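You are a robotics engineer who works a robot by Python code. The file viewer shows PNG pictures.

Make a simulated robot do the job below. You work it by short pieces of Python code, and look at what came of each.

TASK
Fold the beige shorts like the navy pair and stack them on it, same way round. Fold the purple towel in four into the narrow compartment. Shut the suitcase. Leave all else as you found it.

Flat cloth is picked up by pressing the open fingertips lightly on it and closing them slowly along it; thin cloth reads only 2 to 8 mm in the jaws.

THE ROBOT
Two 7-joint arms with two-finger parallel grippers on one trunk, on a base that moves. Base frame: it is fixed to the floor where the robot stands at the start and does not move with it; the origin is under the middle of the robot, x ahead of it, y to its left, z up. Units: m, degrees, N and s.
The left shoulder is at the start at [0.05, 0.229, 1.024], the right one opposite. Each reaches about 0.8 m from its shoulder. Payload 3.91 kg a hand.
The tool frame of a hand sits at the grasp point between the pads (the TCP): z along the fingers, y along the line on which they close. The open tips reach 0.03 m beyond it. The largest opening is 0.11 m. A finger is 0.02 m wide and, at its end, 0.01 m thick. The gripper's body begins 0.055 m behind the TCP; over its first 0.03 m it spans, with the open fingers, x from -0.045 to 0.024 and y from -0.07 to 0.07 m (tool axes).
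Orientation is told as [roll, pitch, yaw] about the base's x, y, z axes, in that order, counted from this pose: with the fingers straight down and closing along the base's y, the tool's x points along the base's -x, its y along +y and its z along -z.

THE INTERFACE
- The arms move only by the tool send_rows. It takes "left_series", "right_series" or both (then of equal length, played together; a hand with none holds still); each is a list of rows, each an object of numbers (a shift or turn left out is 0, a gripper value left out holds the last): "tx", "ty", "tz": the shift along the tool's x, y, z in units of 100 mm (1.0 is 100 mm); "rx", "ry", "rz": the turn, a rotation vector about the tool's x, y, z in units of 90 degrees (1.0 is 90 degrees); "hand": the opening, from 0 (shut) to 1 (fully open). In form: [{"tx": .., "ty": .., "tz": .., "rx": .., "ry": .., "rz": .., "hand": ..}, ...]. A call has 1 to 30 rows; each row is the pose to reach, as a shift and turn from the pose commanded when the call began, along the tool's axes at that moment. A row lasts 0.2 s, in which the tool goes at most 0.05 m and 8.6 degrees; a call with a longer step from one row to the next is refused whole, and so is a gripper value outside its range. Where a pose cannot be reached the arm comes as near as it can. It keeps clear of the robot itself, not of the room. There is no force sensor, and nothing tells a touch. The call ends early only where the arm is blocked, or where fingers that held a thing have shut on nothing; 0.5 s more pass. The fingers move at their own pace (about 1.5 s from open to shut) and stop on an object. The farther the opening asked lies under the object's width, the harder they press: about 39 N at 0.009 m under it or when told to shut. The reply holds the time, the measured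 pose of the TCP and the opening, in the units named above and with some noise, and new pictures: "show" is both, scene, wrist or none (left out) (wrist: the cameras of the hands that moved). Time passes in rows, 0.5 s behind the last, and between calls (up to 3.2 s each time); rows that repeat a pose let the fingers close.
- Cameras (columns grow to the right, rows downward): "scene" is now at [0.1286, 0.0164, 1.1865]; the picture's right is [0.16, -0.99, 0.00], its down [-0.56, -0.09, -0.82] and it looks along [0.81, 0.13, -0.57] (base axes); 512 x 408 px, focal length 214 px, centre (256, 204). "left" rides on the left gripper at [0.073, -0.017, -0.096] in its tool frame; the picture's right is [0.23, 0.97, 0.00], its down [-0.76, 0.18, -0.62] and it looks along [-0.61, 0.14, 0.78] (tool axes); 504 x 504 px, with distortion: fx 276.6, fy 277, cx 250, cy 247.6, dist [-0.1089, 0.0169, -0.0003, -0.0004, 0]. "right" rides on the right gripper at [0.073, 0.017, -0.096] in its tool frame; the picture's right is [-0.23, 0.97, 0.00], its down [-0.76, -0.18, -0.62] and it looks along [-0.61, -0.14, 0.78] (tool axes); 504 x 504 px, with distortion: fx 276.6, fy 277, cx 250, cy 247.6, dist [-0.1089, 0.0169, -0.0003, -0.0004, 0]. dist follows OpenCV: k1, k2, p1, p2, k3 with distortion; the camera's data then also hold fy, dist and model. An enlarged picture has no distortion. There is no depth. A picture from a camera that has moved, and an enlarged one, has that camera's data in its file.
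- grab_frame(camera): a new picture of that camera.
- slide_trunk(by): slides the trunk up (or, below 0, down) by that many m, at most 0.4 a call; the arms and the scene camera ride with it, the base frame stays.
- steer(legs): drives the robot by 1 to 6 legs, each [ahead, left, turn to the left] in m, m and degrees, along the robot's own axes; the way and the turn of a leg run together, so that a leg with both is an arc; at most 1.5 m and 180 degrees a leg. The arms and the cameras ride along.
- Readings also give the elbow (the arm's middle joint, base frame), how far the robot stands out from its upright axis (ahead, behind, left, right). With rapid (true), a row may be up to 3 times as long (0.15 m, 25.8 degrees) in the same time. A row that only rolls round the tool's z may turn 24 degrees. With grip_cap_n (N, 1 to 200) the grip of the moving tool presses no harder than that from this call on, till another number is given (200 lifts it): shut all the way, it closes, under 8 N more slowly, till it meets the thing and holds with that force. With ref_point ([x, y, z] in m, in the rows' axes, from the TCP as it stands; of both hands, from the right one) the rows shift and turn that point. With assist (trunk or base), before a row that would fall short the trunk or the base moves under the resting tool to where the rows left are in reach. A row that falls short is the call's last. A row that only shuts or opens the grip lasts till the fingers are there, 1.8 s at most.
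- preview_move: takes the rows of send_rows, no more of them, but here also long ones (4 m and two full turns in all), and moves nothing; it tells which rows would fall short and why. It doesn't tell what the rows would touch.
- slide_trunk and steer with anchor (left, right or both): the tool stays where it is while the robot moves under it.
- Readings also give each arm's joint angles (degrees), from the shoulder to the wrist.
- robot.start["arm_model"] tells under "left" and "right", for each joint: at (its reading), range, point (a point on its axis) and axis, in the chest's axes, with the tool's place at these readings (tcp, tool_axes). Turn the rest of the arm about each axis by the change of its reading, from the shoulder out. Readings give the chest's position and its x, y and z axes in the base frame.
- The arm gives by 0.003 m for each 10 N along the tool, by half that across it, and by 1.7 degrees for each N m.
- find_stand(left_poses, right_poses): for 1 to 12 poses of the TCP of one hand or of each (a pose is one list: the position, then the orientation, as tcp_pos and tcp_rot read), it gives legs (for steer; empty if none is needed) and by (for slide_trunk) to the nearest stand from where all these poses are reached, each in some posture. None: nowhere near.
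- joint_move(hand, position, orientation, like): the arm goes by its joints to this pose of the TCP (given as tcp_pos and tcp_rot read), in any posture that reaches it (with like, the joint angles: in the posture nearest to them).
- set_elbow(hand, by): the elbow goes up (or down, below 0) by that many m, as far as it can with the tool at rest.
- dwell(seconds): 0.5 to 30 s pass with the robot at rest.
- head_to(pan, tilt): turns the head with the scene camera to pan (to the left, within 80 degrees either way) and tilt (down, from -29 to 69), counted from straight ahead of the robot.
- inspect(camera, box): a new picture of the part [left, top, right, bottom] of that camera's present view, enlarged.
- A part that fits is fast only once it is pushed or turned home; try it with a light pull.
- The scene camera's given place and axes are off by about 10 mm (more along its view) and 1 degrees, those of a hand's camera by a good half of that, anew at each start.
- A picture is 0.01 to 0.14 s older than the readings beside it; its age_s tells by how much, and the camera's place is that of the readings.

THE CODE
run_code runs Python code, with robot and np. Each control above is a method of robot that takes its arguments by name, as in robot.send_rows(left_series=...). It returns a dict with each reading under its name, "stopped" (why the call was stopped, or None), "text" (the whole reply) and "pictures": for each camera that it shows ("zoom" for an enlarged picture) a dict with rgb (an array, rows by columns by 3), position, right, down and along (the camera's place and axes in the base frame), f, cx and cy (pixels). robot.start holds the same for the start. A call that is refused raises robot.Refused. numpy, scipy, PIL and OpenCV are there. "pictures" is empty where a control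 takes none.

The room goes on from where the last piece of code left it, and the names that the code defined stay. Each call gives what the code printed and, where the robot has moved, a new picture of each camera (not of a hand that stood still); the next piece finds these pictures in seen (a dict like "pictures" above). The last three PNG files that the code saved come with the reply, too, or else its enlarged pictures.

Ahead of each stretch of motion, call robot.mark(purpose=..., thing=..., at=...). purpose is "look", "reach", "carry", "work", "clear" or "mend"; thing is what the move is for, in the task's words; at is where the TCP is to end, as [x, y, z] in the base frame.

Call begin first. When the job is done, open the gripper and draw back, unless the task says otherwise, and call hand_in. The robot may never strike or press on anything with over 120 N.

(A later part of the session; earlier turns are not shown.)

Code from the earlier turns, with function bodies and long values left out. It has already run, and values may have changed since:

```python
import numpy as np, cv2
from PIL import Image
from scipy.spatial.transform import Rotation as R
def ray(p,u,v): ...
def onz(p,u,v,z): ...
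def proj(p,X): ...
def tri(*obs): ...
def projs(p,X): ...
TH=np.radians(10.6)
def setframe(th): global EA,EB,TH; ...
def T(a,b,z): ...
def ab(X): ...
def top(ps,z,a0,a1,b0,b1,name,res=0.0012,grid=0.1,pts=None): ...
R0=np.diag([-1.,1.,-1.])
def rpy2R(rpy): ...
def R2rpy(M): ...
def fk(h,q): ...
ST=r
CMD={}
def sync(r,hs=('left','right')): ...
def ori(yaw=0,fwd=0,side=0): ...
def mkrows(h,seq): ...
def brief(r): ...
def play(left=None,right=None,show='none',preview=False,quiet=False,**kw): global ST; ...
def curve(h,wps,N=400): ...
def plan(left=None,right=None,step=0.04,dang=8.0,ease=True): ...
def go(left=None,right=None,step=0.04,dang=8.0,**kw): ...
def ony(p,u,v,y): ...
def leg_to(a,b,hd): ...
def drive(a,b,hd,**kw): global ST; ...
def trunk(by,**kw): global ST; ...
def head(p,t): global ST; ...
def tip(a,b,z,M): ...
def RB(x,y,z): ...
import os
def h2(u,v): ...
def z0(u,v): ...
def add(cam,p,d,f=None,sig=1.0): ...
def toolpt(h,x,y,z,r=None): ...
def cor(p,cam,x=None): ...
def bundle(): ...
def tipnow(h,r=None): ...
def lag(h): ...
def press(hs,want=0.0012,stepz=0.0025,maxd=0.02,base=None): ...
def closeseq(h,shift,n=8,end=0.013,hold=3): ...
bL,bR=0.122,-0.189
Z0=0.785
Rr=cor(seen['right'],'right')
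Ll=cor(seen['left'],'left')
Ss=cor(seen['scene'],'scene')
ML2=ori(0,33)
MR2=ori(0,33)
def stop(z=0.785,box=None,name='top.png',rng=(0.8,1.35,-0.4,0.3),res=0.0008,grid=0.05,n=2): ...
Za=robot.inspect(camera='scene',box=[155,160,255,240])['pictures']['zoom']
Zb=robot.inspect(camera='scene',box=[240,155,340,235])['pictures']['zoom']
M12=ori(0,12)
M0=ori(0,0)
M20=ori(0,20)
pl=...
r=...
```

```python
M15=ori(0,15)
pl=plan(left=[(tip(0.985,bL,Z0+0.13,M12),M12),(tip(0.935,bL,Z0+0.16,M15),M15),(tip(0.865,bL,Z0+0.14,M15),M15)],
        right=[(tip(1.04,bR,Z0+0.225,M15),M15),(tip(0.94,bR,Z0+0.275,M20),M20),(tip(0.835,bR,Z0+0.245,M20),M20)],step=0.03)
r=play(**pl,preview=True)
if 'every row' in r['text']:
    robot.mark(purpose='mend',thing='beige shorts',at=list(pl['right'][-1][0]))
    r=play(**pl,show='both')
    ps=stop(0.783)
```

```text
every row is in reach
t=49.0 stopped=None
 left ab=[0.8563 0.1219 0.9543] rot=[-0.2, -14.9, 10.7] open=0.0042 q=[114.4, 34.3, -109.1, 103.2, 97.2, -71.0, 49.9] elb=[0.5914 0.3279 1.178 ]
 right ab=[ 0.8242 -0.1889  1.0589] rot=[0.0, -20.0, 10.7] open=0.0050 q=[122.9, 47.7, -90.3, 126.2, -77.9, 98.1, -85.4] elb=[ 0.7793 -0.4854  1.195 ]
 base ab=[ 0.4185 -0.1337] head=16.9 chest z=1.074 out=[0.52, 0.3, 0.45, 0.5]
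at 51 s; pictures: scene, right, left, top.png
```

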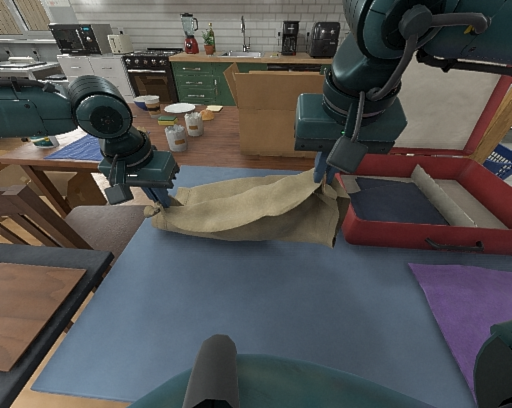

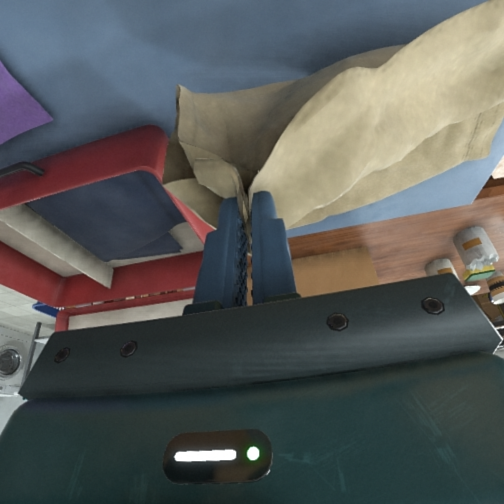

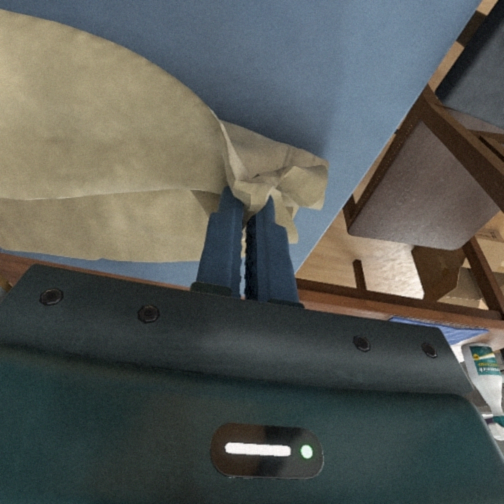

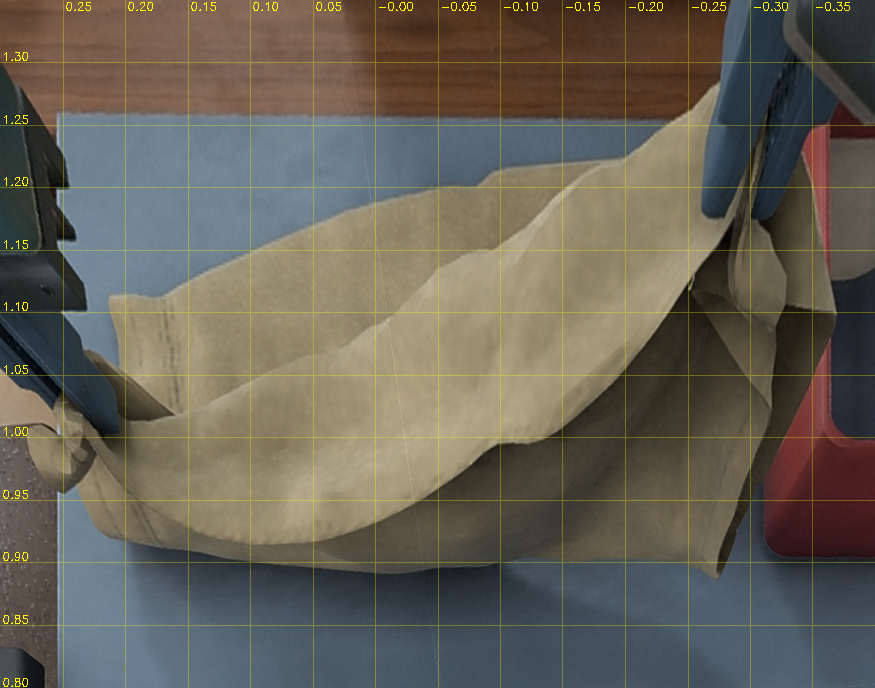

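```python
M5=ori(0,5);M10=ori(0,10)
pl=plan(left=[(tip(0.94,bL+0.004,Z0+0.112,M5),M5),(tip(0.99,bL+0.006,Z0+0.088,M0),M0),(tip(1.012,bL+0.006,Z0+0.062,M5),M5)],
        right=[(tip(0.96,bR,Z0+0.222,M10),M10),(tip(1.06,bR,Z0+0.172,M5),M5),(tip(1.115,bR,Z0+0.108,M5),M5)],step=0.025)
r=play(**pl,preview=True)
if 'every row' in r['text']:
    robot.mark(purpose='work',thing='beige shorts',at=list(pl['right'][-1][0]))
    r=play(**pl,show='both')
    ps=stop(0.787)
    Zs=robot.inspect(camera='scene',box=[150,110,370,260])['pictures']['zoom'];Image.fromarray(Zs['rgb']).resize((1024,816),Image.BICUBIC).save('a.png')
```

```text
every row is in reach
t=54.2 stopped=None
 left ab=[1.0085 0.1284 0.877 ] rot=[-0.1, -5.2, 10.6] open=0.0042 q=[95.1, 3.4, -107.7, 38.4, 105.5, -78.4, 16.5] elb=[0.6995 0.1935 1.095 ]
 right ab=[ 1.1113 -0.1895  0.9224] rot=[-0.2, -5.2, 10.8] open=0.0050 q=[96.8, 24.8, -97.8, 46.1, -85.5, 86.8, -142.2] elb=[ 0.8446 -0.3575  1.1049]
 base ab=[ 0.4185 -0.1337] head=16.9 chest z=1.074 out=[0.68, 0.3, 0.3, 0.4]
at 54 s; pictures: scene, right, left, top.png, a.png
```

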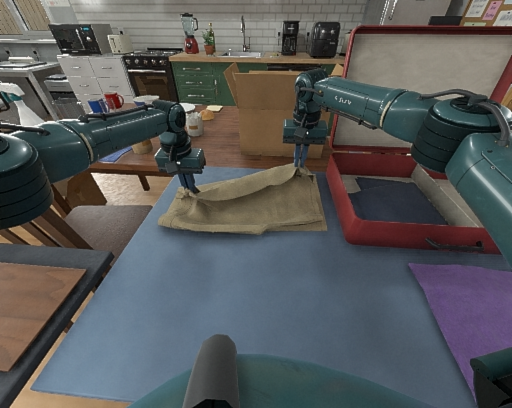

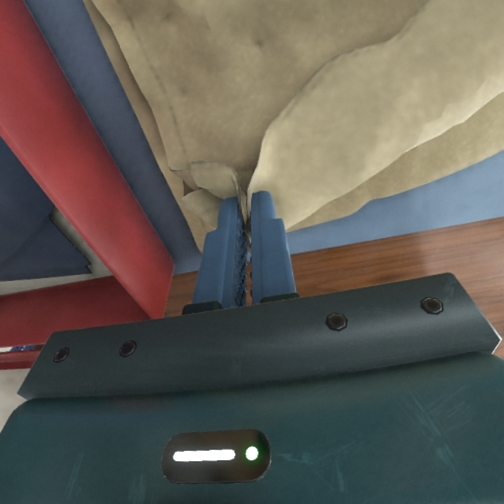

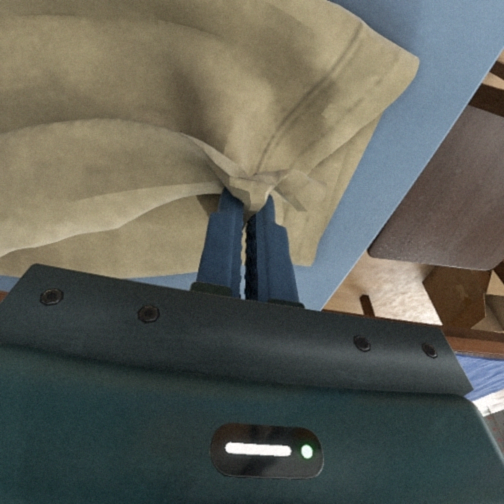

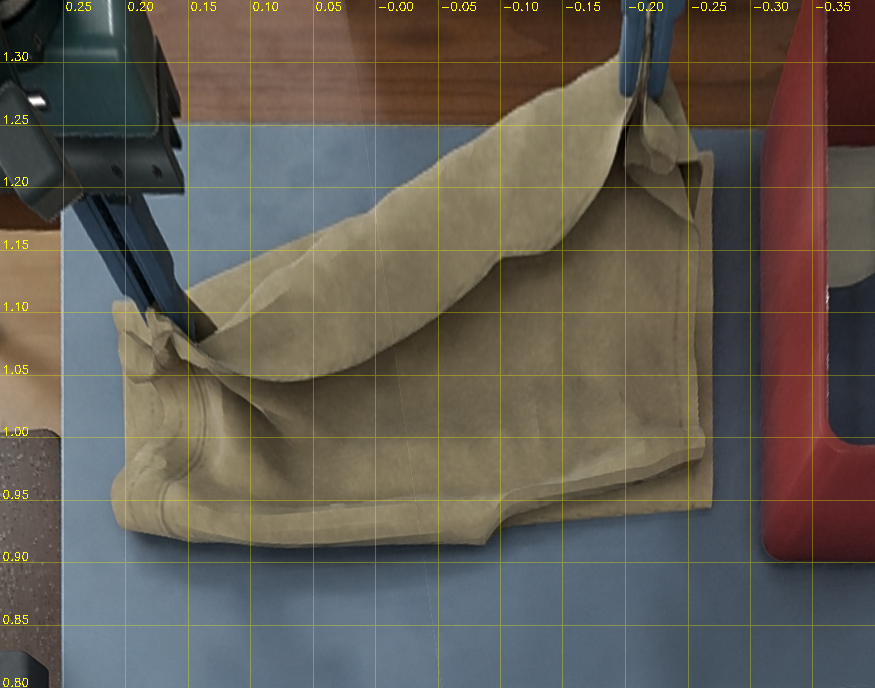

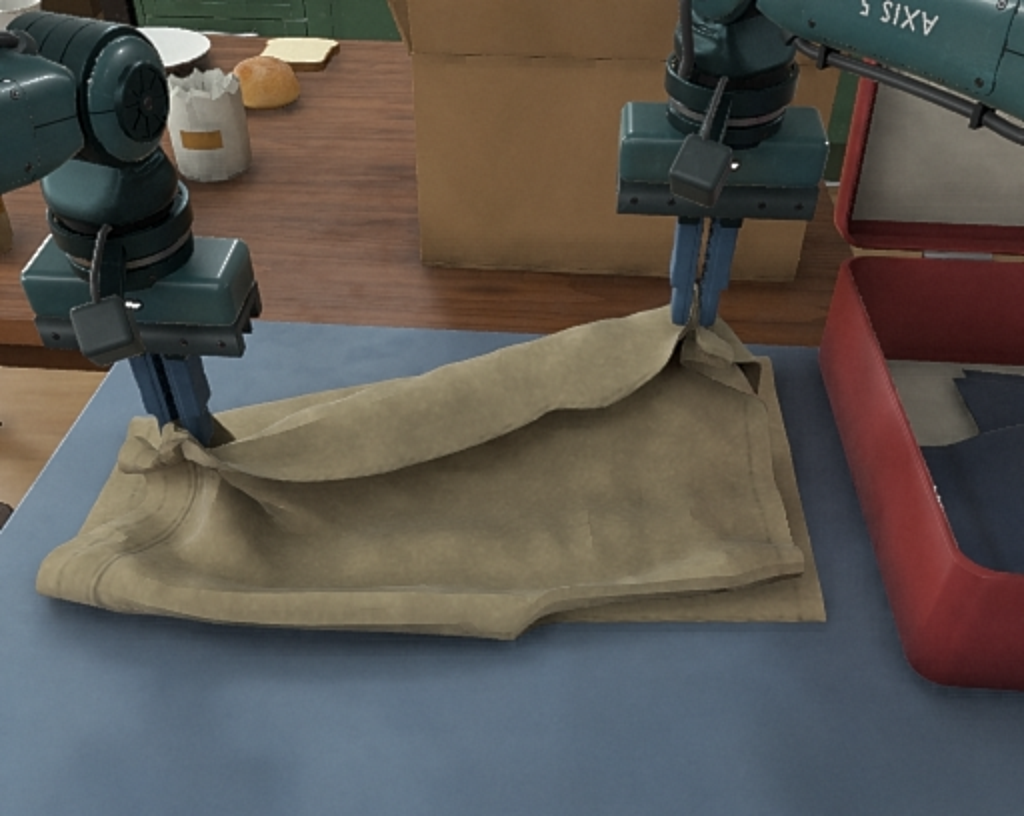

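```python
M8=ori(0,8);M14=ori(0,14)
robot.mark(purpose='work',thing='beige shorts',at=list(tip(1.14,bR,Z0+0.08,M10)))
r=go(left=[(tip(1.032,bL+0.008,Z0+0.05,M8),M8)],right=[(tip(1.14,bR,Z0+0.08,M10),M10)],step=0.02)
robot.mark(purpose='clear',thing='beige shorts',at=list(tip(1.15,bR-0.025,Z0+0.13,M14)))
ls=[];rs=[]
for i in range(1,6):
    f=i/5
    ls.append((tip(1.032+0.012*f,bL+0.008+0.028*f,Z0+0.05,M8),M8,0.62*f));rs.append((tip(1.14+0.01*f,bR-0.025*f,Z0+0.08,ori(0,10+4*f)),ori(0,10+4*f),0.62*f))
for i in range(1,4):
    f=i/3
    ls.append((tip(1.044,bL+0.036,Z0+0.05+0.06*f,M8),M8,0.62));rs.append((tip(1.15,bR-0.025,Z0+0.08+0.05*f,M14),M14,0.62))
r=play(left=ls,right=rs,show='both')
ps=stop(0.787)
Zs=robot.inspect(camera='scene',box=[150,110,370,260])['pictures']['zoom'];Image.fromarray(Zs['rgb']).resize((1024,816),Image.BICUBIC).save('a.png')
```

```text
t=55.6 stopped=None
 left ab=[1.0269 0.1304 0.8649] rot=[0.1, -8.1, 10.6] open=0.0042 q=[92.6, 0.2, -107.2, 31.3, 104.2, -75.5, 13.1] elb=[0.7046 0.1773 1.0821]
 right ab=[ 1.1339 -0.1899  0.8952] rot=[0.2, -10.1, 10.7] open=0.0050 q=[93.9, 23.9, -98.5, 43.5, -88.4, 79.6, -143.3] elb=[ 0.8467 -0.3519  1.0909]
 base ab=[ 0.4185 -0.1337] head=16.9 chest z=1.074 out=[0.7, 0.3, 0.3, 0.39]
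t=58.0 stopped=None
 left ab=[1.037  0.157  0.9148] rot=[-0.1, -8.0, 10.5] open=0.0683 q=[94.2, -5.9, -103.5, 12.7, 104.4, -83.1, 1.1] elb=[0.7106 0.1448 1.0933]
 right ab=[ 1.1427 -0.2141  0.9449] rot=[0.2, -14.2, 10.7] open=0.0683 q=[98.7, 28.1, -98.0, 47.6, -89.9, 80.7, -143.5] elb=[ 0.8425 -0.3753  1.1139]
 base ab=[ 0.4185 -0.1337] head=16.9 chest z=1.075 out=[0.71, 0.3, 0.3, 0.42]
  off left [-0.0028 -0.001  -0.0099]
at 58 s; pictures: scene, right, left, top.png, a.png
```

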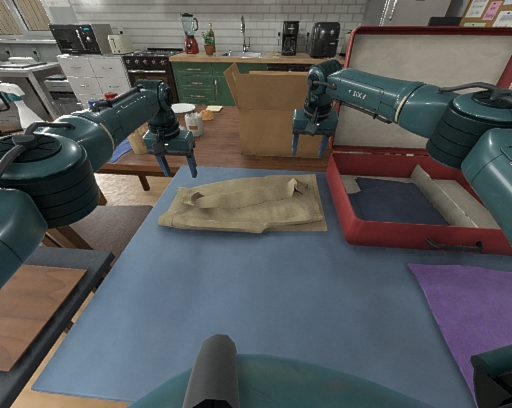

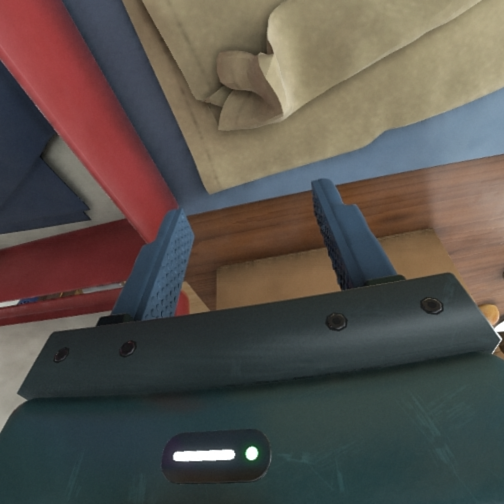

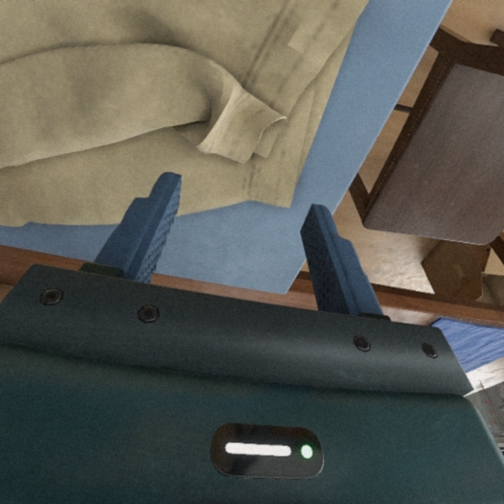

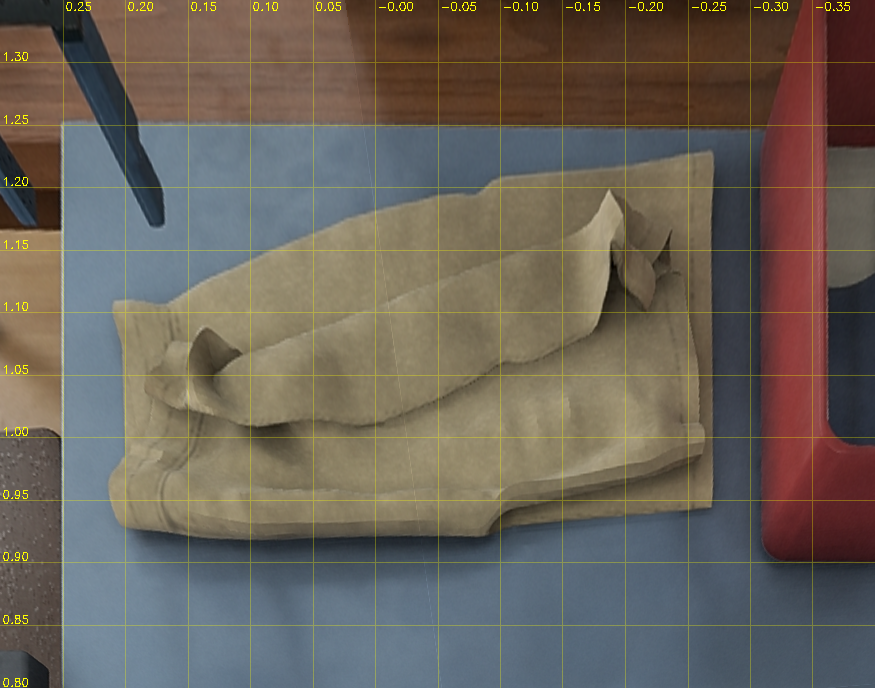

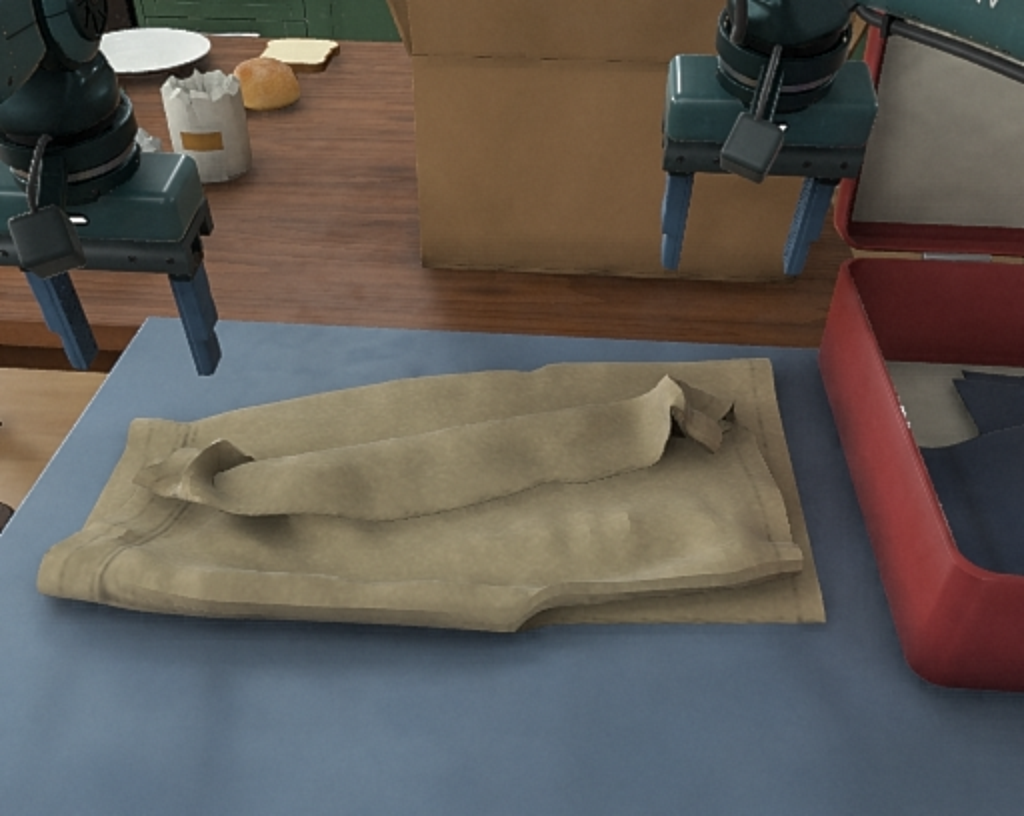

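```python
Ra=robot.grab_frame(camera='right')['pictures']['right'];La=robot.grab_frame(camera='left')['pictures']['left']
Z_r=robot.inspect(camera='right',box=[170,0,330,160])['pictures']['zoom']
Z_l=robot.inspect(camera='left',box=[150,30,310,190])['pictures']['zoom']
Image.fromarray(np.hstack([Z_l['rgb'][::-1,::-1],Z_r['rgb'][::-1,::-1]])).save('a.png')
Za=robot.inspect(camera='scene',box=[155,175,240,240])['pictures']['zoom']
Zb=robot.inspect(camera='scene',box=[250,165,335,235])['pictures']['zoom']
Image.fromarray(np.hstack([Za['rgb'],Zb['rgb']])).save('b.png')
top(cor(La,'left'),0.79,0.9,1.25,-0.1,0.25,'t1.png',res=0.0007,grid=0.05);top(cor(Ra,'right'),0.79,0.95,1.3,-0.35,0.0,'t2.png',res=0.0007,grid=0.05)
Image.fromarray(np.hstack([np.array(Image.open('t1.png'))[:499],np.array(Image.open('t2.png'))[:499]])).save('c.png');os.remove('t1.png');os.remove('t2.png')
```

```text
at 58 s; pictures: a.png, b.png, c.png
```

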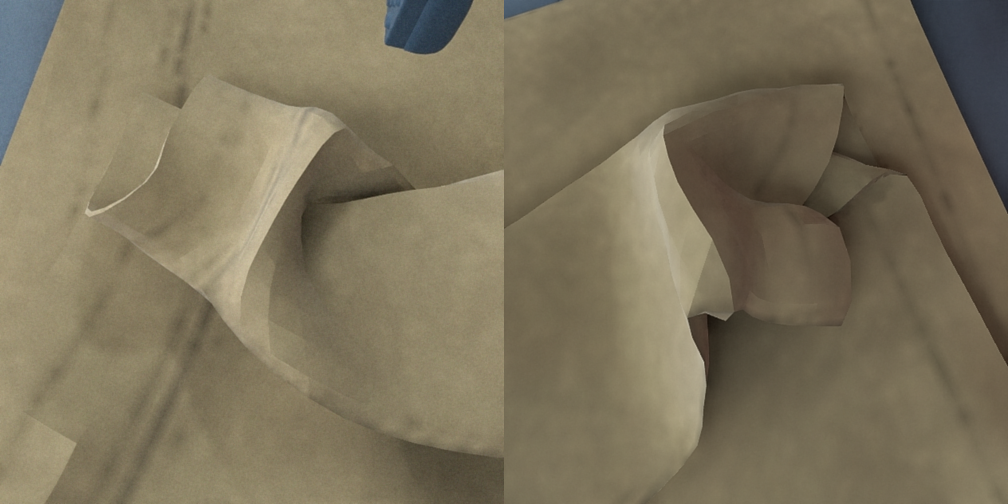

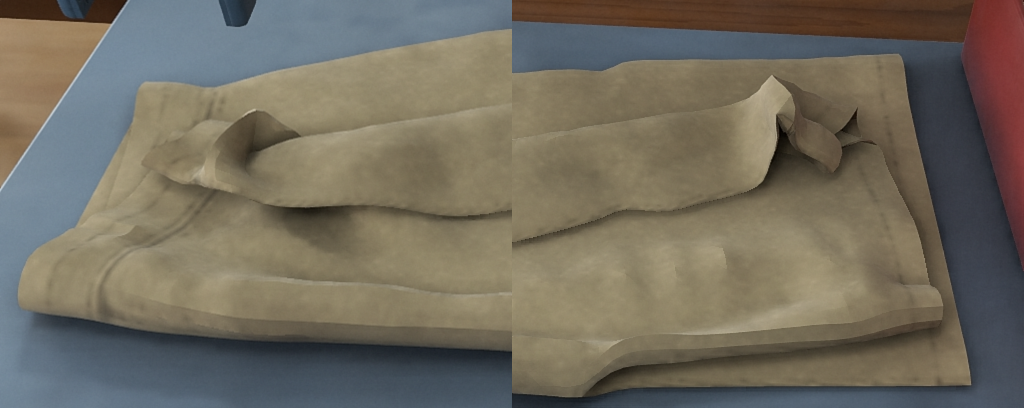

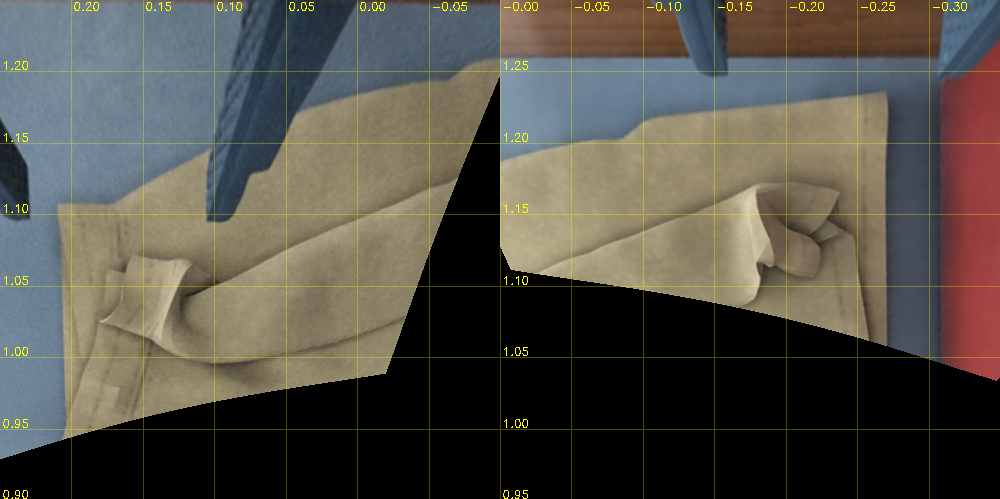

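```python
def ori2(yaw,fwd,spin=0):
    """fingers tilted by fwd towards the heading yaw (table frame); spin about the fingers"""
    return R.from_euler('z',np.degrees(TH)+yaw,degrees=True).as_matrix()@R.from_euler('y',-fwd,degrees=True).as_matrix()@R0@R.from_euler('z',spin,degrees=True).as_matrix()
def shoulder(h):
    return RB(0.05,0.229 if h=='left' else -0.229,ST['chest position'][2])
def wd(h,p,M): return float(np.linalg.norm(p-0.19*M[:,2]-shoulder(h)))
sync(ST,('left',))
MLs=ori2(13,37);MRs=ori2(23,37)
nv=np.array([0.917,0.4])
cL=np.array([1.031,0.059]);cR=np.array([1.086,-0.108])
print(wd('left',tip(*(cL+0.10*nv),0.80,MLs),MLs),wd('right',tip(*(cR+0.13*nv),0.80,MRs),MRs))
pl=plan(left=[(tip(cL[0],cL[1]+0.01,0.84,MLs),MLs,0.55),(tip(*cL,0.803,MLs),MLs,0.55)],right=[(tip(cR[0],cR[1]-0.01,0.84,MRs),MRs,0.55),(tip(*cR,0.803,MRs),MRs,0.55)],step=0.03)
r=play(**pl,preview=True)
if 'every row' in r['text']:
    robot.mark(purpose='mend',thing='beige shorts',at=list(pl['right'][-1][0]))
    r=play(**pl,show='both')
    print(tipnow('left'),tipnow('right'),lag('left'),lag('right'))
    ps=stop(0.79)
```

```text
0.6029329465328308 0.6049197185881152
every row is in reach
t=60.0 stopped=None
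 left ab=[1.0133 0.0554 0.8266] rot=[0.2, -37.1, 23.3] open=0.0608 q=[100.1, 3.8, -125.5, 73.2, 68.9, -47.2, 82.5] elb=[0.6955 0.1986 1.1179]
 right ab=[ 1.0684 -0.1151  0.827 ] rot=[0.1, -37.0, 33.6] open=0.0622 q=[89.9, 36.1, -107.3, 86.9, -122.8, 49.6, -118.4] elb=[ 0.8366 -0.4169  1.0681]
 base ab=[ 0.4185 -0.1337] head=16.9 chest z=1.074 out=[0.65, 0.3, 0.3, 0.46]
[1.0309 0.0595 0.8027] [ 1.085 -0.108  0.803] [-0.0002  0.0005 -0.0004] [-0.001  -0.0002  0.    ]
at 60 s; pictures: scene, right, left, top.png
```

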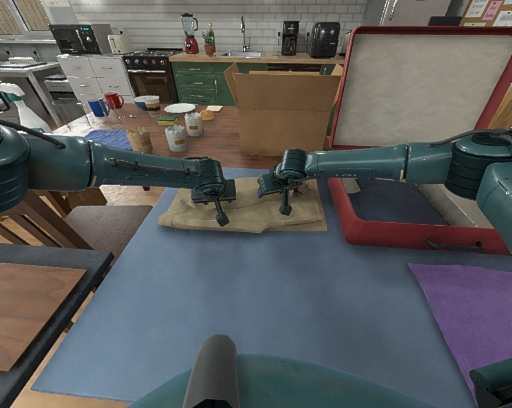

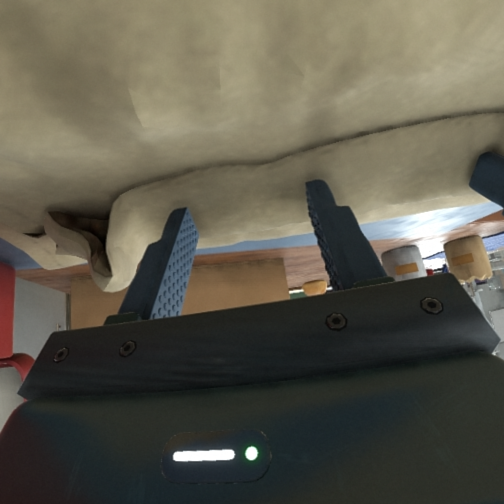

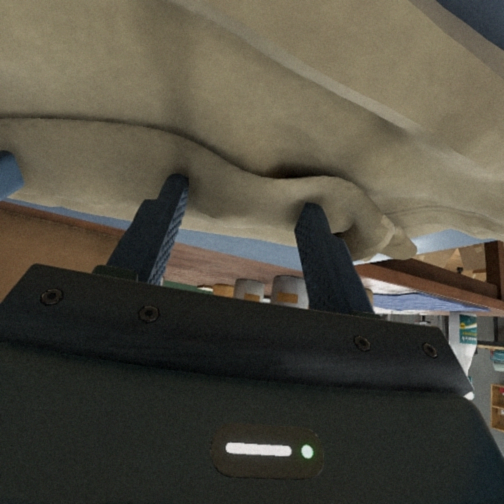

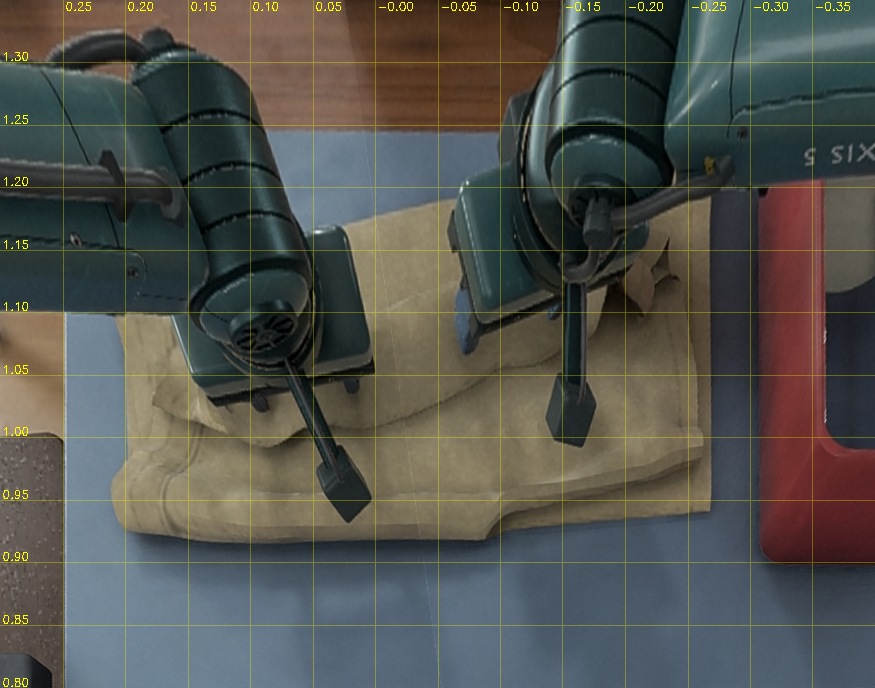

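```python
press(('left','right'),want=0.0007,stepz=0.002,maxd=0.0159,base={h:lag(h)[2] for h in('left','right')})
```

```text
left cmd tip z 0.8010 tip [1.0312 0.0598 0.8011] lag 0.0004 [0.2, -37.1, 23.4] 1.0743
right cmd tip z 0.8010 tip [ 1.0862 -0.108   0.802 ] lag 0.0010 [0.1, -37.0, 33.6] 1.0743
left cmd tip z 0.7990 tip [1.0313 0.0598 0.7993] lag 0.0006 [0.2, -37.1, 23.3] 1.0743
left cmd tip z 0.7970 tip [1.0313 0.0602 0.7974] lag 0.0007 [0.2, -37.1, 23.3] 1.0743
at 62 s; pictures: scene, left
```

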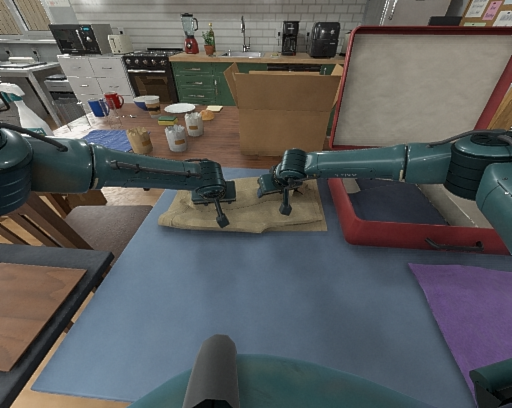

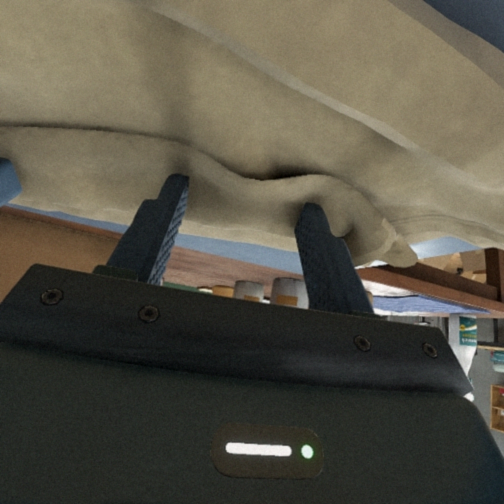

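```python
r=play(left=[(CMD['left'][0]-[0,0,0.002],MLs,0.55)],right=[(CMD['right'][0]-[0,0,0.006],MRs,0.55)],quiet=True)
print(tipnow('left'),tipnow('right'),lag('left'),lag('right'))
press(('left','right'),want=0.0015,stepz=0.002,maxd=0.0099)
```

```text
[1.0311 0.0598 0.7957] [ 1.0861 -0.1084  0.7954] [-0.0001  0.0008  0.0006] [ 0.0002 -0.0003  0.0004]
left cmd tip z 0.7930 tip [1.0311 0.0602 0.7939] lag 0.0008 [0.2, -37.1, 23.3] 1.0743
right cmd tip z 0.7930 tip [ 1.0859 -0.1085  0.794 ] lag 0.0010 [0.0, -37.0, 33.6] 1.0743
left cmd tip z 0.7910 tip [1.0312 0.0596 0.7928] lag 0.0017 [0.4, -37.3, 23.2] 1.0743
right cmd tip z 0.7910 tip [ 1.0856 -0.1082  0.7918] lag 0.0008 [0.0, -37.0, 33.6] 1.0743
right cmd tip z 0.7890 tip [ 1.0861 -0.1082  0.7907] lag 0.0016 [0.0, -37.1, 33.6] 1.0743
at 65 s; pictures: scene, right, left
```

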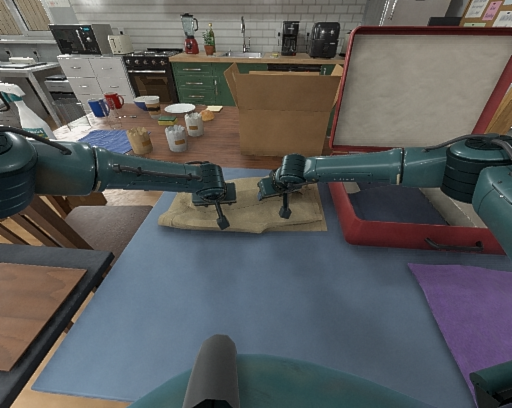

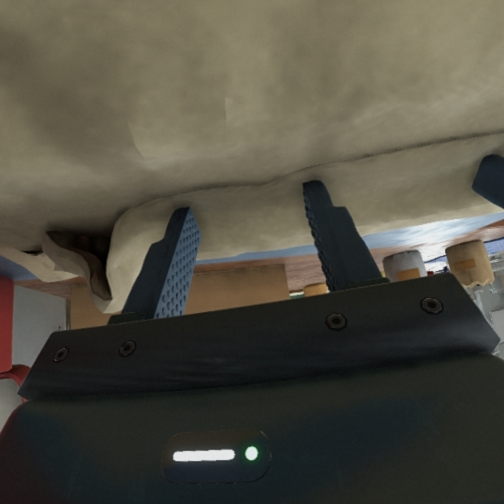

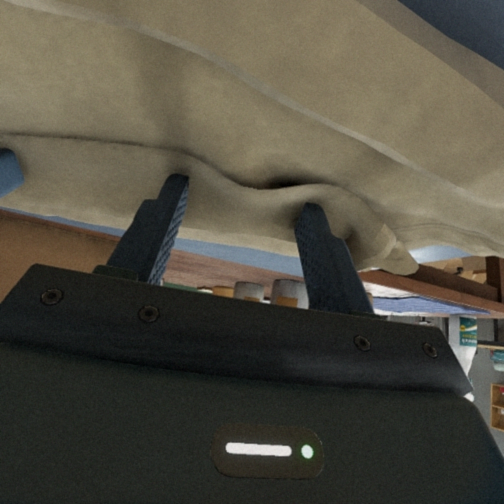

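```python
NV=T(nv[0],nv[1],0)
robot.mark(purpose='mend',thing='beige shorts',at=list(CMD['right'][0]+NV*0.13))
r=go(left=[(CMD['left'][0]+NV*0.02+[0,0,0.0005],MLs)],right=[(CMD['right'][0]+NV*0.025+[0,0,0.0003],MRs)],step=0.01,show='both')
print(tipnow('left'),tipnow('right'),lag('left'),lag('right'))
ps=stop(0.787)
```

```text
t=66.4 stopped=None
 left ab=[1.0309 0.0629 0.8166] rot=[0.3, -37.1, 23.3] open=0.0608 q=[96.9, 2.6, -124.6, 66.4, 70.4, -45.8, 77.4] elb=[0.6993 0.1927 1.0998]
 right ab=[ 1.0916 -0.1048  0.8146] rot=[0.0, -37.1, 33.6] open=0.0591 q=[87.8, 31.9, -106.9, 78.3, -120.4, 46.9, -122.4] elb=[ 0.8405 -0.3954  1.058 ]
 base ab=[ 0.4185 -0.1337] head=16.9 chest z=1.074 out=[0.68, 0.3, 0.3, 0.44]
[1.0485 0.0671 0.7927] [ 1.1082 -0.0977  0.7907] [-0.0009 -0.0002  0.0011] [-0.0008  0.0001  0.0013]
at 68 s; pictures: scene, right, left, top.png
```

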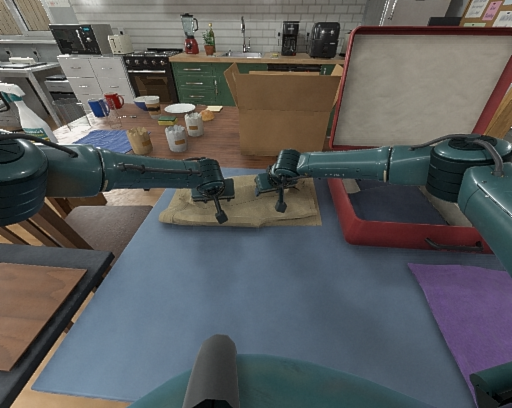

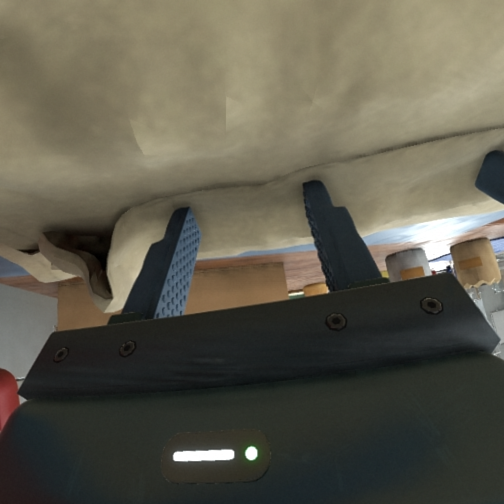

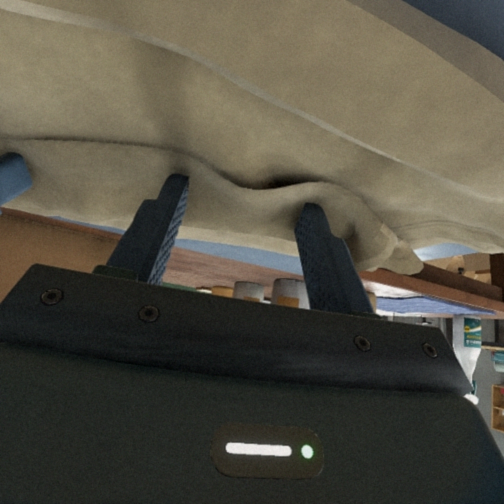

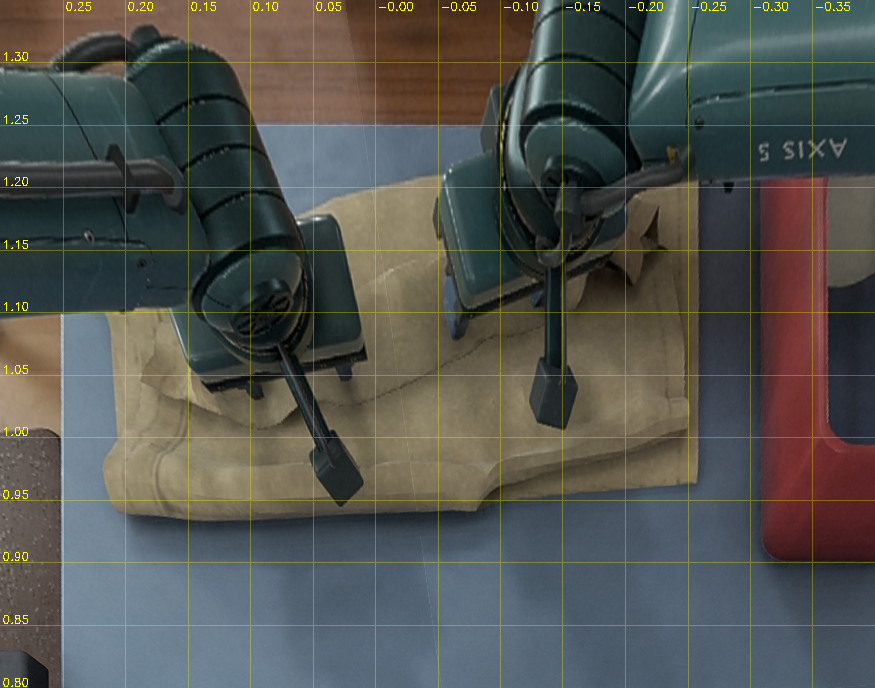

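```python
robot.mark(purpose='mend',thing='beige shorts',at=list(T(1.0,-0.215,0.87)))
r=trunk(0.09)
def oriA(fwd=0,side=0): return ori(-90,fwd,side)
MA=oriA(5)
pl=plan(left=[(tip(0.955,0.175,0.86,MA),MA,0.42)],right=[(tip(1.0,-0.215,0.86,MA),MA,0.5)],step=0.04,dang=8.4)
print(len(pl['left']))
r=play(**pl,preview=True)
if 'every row' in r['text']:
    r=play(**pl,show='both')
    ps=stop(0.787)
```

```text
t=71.1 stopped=the arm was blocked (the scanner: something stands in the trunk's way); the commanded pose is now the measured one
 left ab=[1.0315 0.0635 0.8724] rot=[0.2, -37.1, 23.3] open=0.0608 q=[97.2, 2.5, -125.2, 66.5, 70.8, -45.3, 77.5] elb=[0.6991 0.1915 1.158 ]
 right ab=[ 1.0927 -0.1053  0.8706] rot=[0.0, -37.0, 33.6] open=0.0591 q=[88.4, 31.8, -107.8, 78.2, -119.9, 46.3, -122.3] elb=[ 0.8406 -0.3955  1.1169]
 base ab=[ 0.4185 -0.1337] head=16.9 chest z=1.131 out=[0.68, 0.3, 0.3, 0.44]
15
every row is in reach
t=74.6 stopped=None
 left ab=[0.9522 0.1745 0.8903] rot=[5.2, -0.1, -79.0] open=0.0454 q=[97.4, 19.1, -115.2, 63.6, 104.9, -68.3, -65.6] elb=[0.6624 0.2718 1.161 ]
 right ab=[ 0.9973 -0.2149  0.8897] rot=[5.3, -0.1, -79.3] open=0.0563 q=[84.6, 45.7, -91.6, 89.4, -98.5, 82.1, -28.6] elb=[ 0.8175 -0.4652  1.109 ]
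 base ab=[ 0.4185 -0.1337] head=16.9 chest z=1.131 out=[0.65, 0.3, 0.39, 0.5]
at 75 s; pictures: scene, right, left, top.png
```

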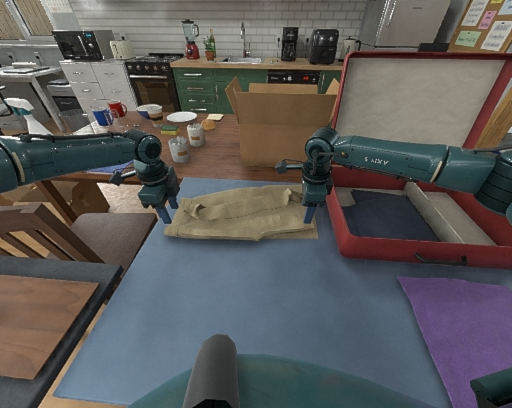

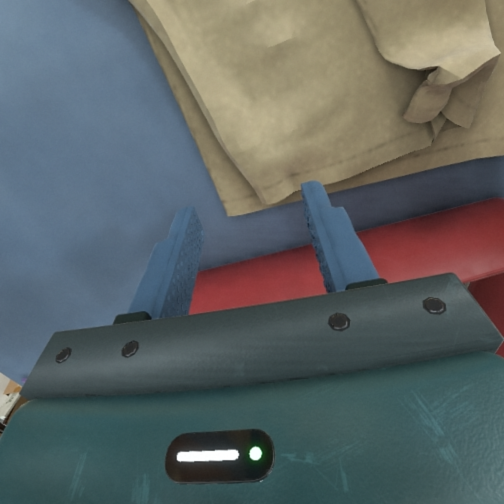

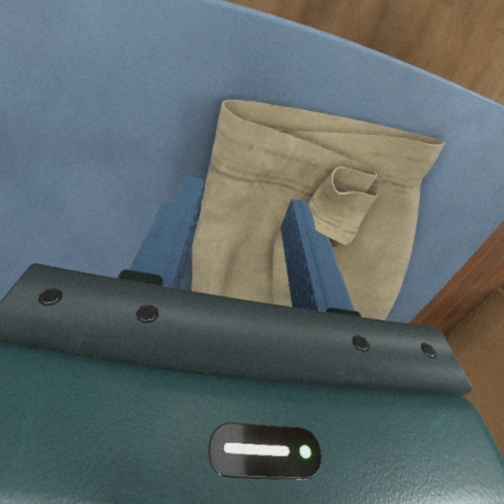

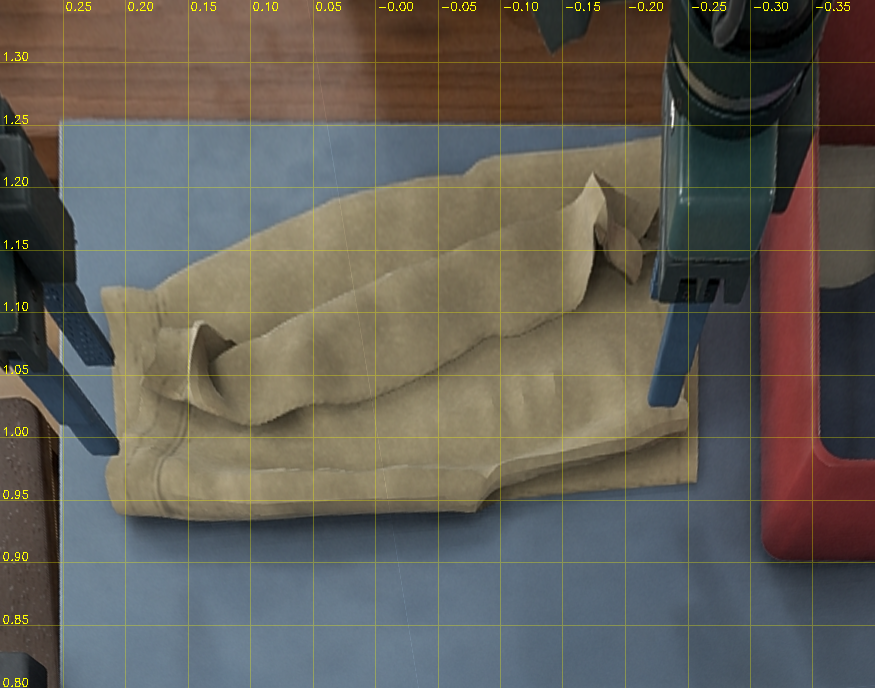

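```python
def two(La,Ra,z,rl,rr,name='c.png',res=0.0006):
    top(cor(La,'left'),z,*rl,'t1.png',res=res,grid=0.05);top(cor(Ra,'right'),z,*rr,'t2.png',res=res,grid=0.05)
    A=np.array(Image.open('t1.png'));B=np.array(Image.open('t2.png'));n=min(len(A),len(B))
    os.remove('t1.png');os.remove('t2.png');Image.fromarray(np.hstack([A[:n],B[:n]])).save(name)
La=seen['left'];Ra=seen['right']
Z_l=robot.inspect(camera='left',box=[190,70,400,280])['pictures']['zoom']
Z_r=robot.inspect(camera='right',box=[150,30,360,240])['pictures']['zoom']
Image.fromarray(np.hstack([Z_l['rgb'],Z_r['rgb']])).save('a.png')
two(La,Ra,0.785,(0.88,1.18,-0.02,0.28),(0.9,1.2,-0.33,-0.03))
```

```text
at 75 s; pictures: a.png, c.png
```

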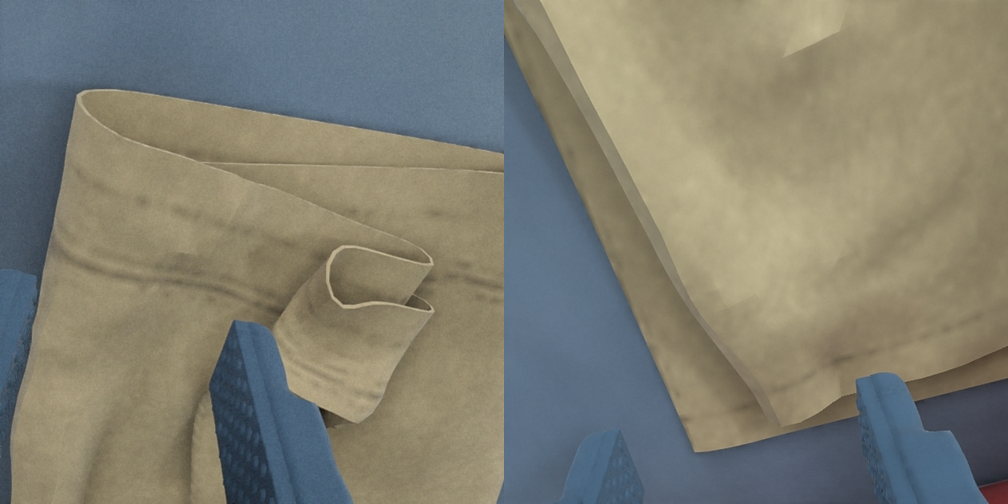

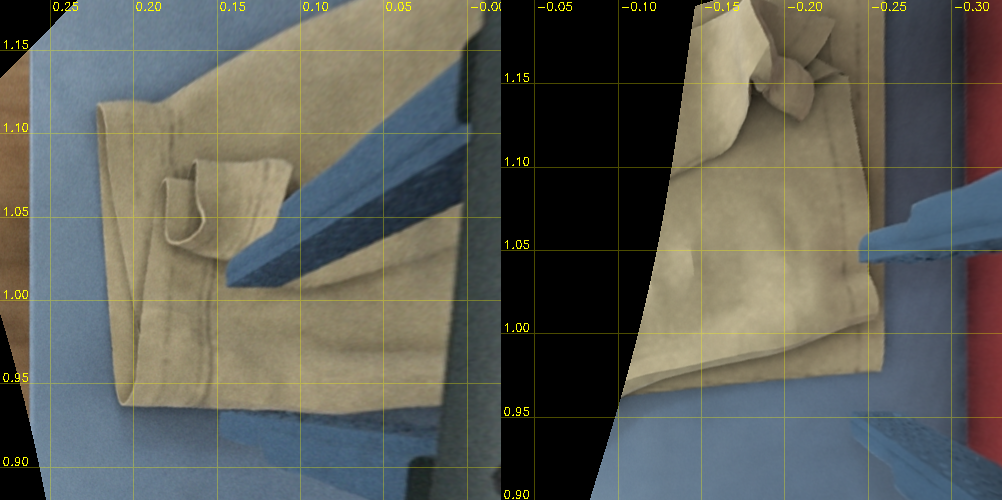

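```python
MAl=oriA(2);MAr=oriA(3)
robot.mark(purpose='mend',thing='beige shorts',at=list(tip(1.012,-0.215,0.783,MAr)))
r=go(left=[(tip(0.962,0.178,0.785,MAl),MAl,0.036/0.11)],right=[(tip(1.012,-0.215,0.785,MAr),MAr,0.046/0.11)],step=0.02)
print(tipnow('left'),tipnow('right'),lag('left'),lag('right'))
hs=[h for h in('left','right') if lag(h)[2]<0.0017]
press(hs,want=0.0017,stepz=0.002,maxd=0.0079)
```

```text
t=76.3 stopped=None
 left ab=[0.9602 0.1771 0.8166] rot=[2.2, -0.5, -79.0] open=0.0358 q=[87.0, 13.5, -114.2, 50.1, 104.1, -67.0, -72.0] elb=[0.6787 0.2454 1.108 ]
 right ab=[ 1.0102 -0.2145  0.8146] rot=[3.1, -0.1, -79.3] open=0.0442 q=[78.0, 41.2, -94.8, 79.2, -99.3, 74.3, -33.1] elb=[ 0.8222 -0.4447  1.08  ]
 base ab=[ 0.4185 -0.1337] head=16.9 chest z=1.133 out=[0.66, 0.3, 0.36, 0.48]
[0.9613 0.1768 0.7866] [ 1.0118 -0.2145  0.7846] [-0.0006 -0.001   0.0016] [-0.0003  0.0005 -0.0004]
left cmd tip z 0.7830 tip [0.9616 0.1764 0.7854] lag 0.0024 [2.3, -0.5, -79.0] 1.1325
right cmd tip z 0.7830 tip [ 1.0118 -0.2145  0.7834] lag 0.0004 [3.1, 0.0, -79.3] 1.1325
right cmd tip z 0.7810 tip [ 1.0119 -0.2147  0.7826] lag 0.0016 [3.2, 0.0, -79.3] 1.1325
  off right [-0.0001  0.0004  0.0034]
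right cmd tip z 0.7790 tip [ 1.012  -0.2146  0.7824] lag 0.0034 [3.2, 0.0, -79.4] 1.1325
at 78 s; pictures: scene, right, left
```

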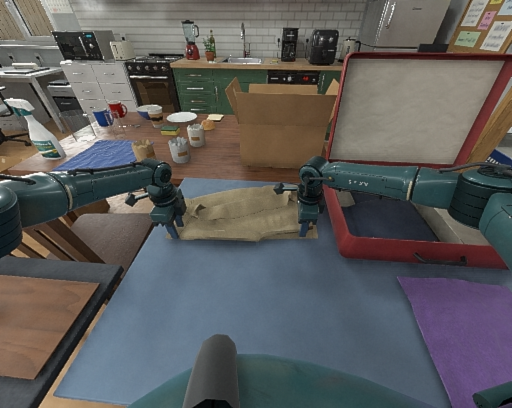

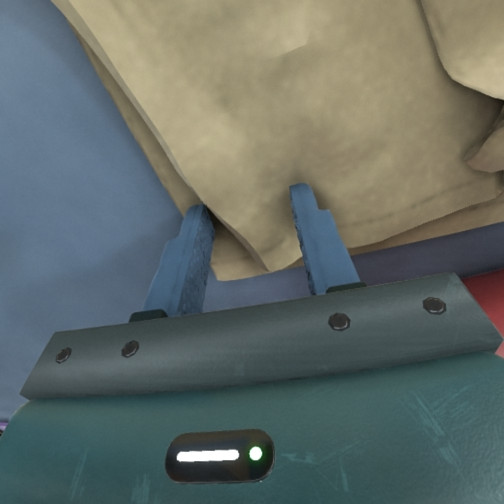

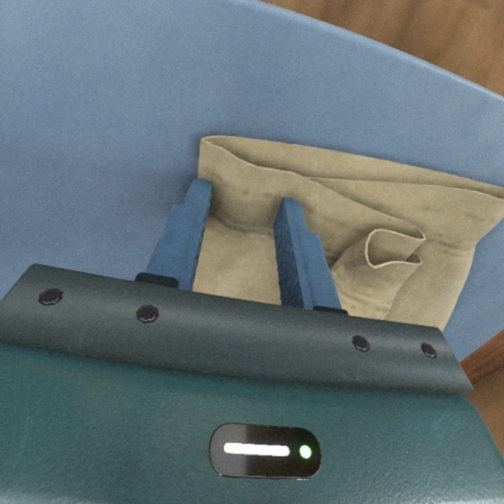

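```python
up=np.array([0,0,1.])
r=play(left=closeseq('left',up*0.0003,n=6),right=closeseq('right',up*0.001,n=6),show='both')
```

```text
t=86.0 stopped=None
 left ab=[0.9611 0.1778 0.8171] rot=[2.5, -0.4, -79.2] open=0.0084 q=[86.9, 13.4, -113.9, 49.8, 103.7, -66.9, -72.2] elb=[0.6786 0.2454 1.1072]
 right ab=[ 1.0104 -0.2144  0.8129] rot=[3.1, 0.2, -79.6] open=0.0087 q=[77.7, 41.2, -94.7, 79.0, -99.3, 73.9, -33.1] elb=[ 0.8222 -0.4449  1.078 ]
 base ab=[ 0.4185 -0.1337] head=16.9 chest z=1.133 out=[0.66, 0.3, 0.35, 0.48]
  off left [ 0.0002 -0.0002  0.0038]
  off right [-0.      0.0006  0.003 ]
at 86 s; pictures: scene, right, left
```

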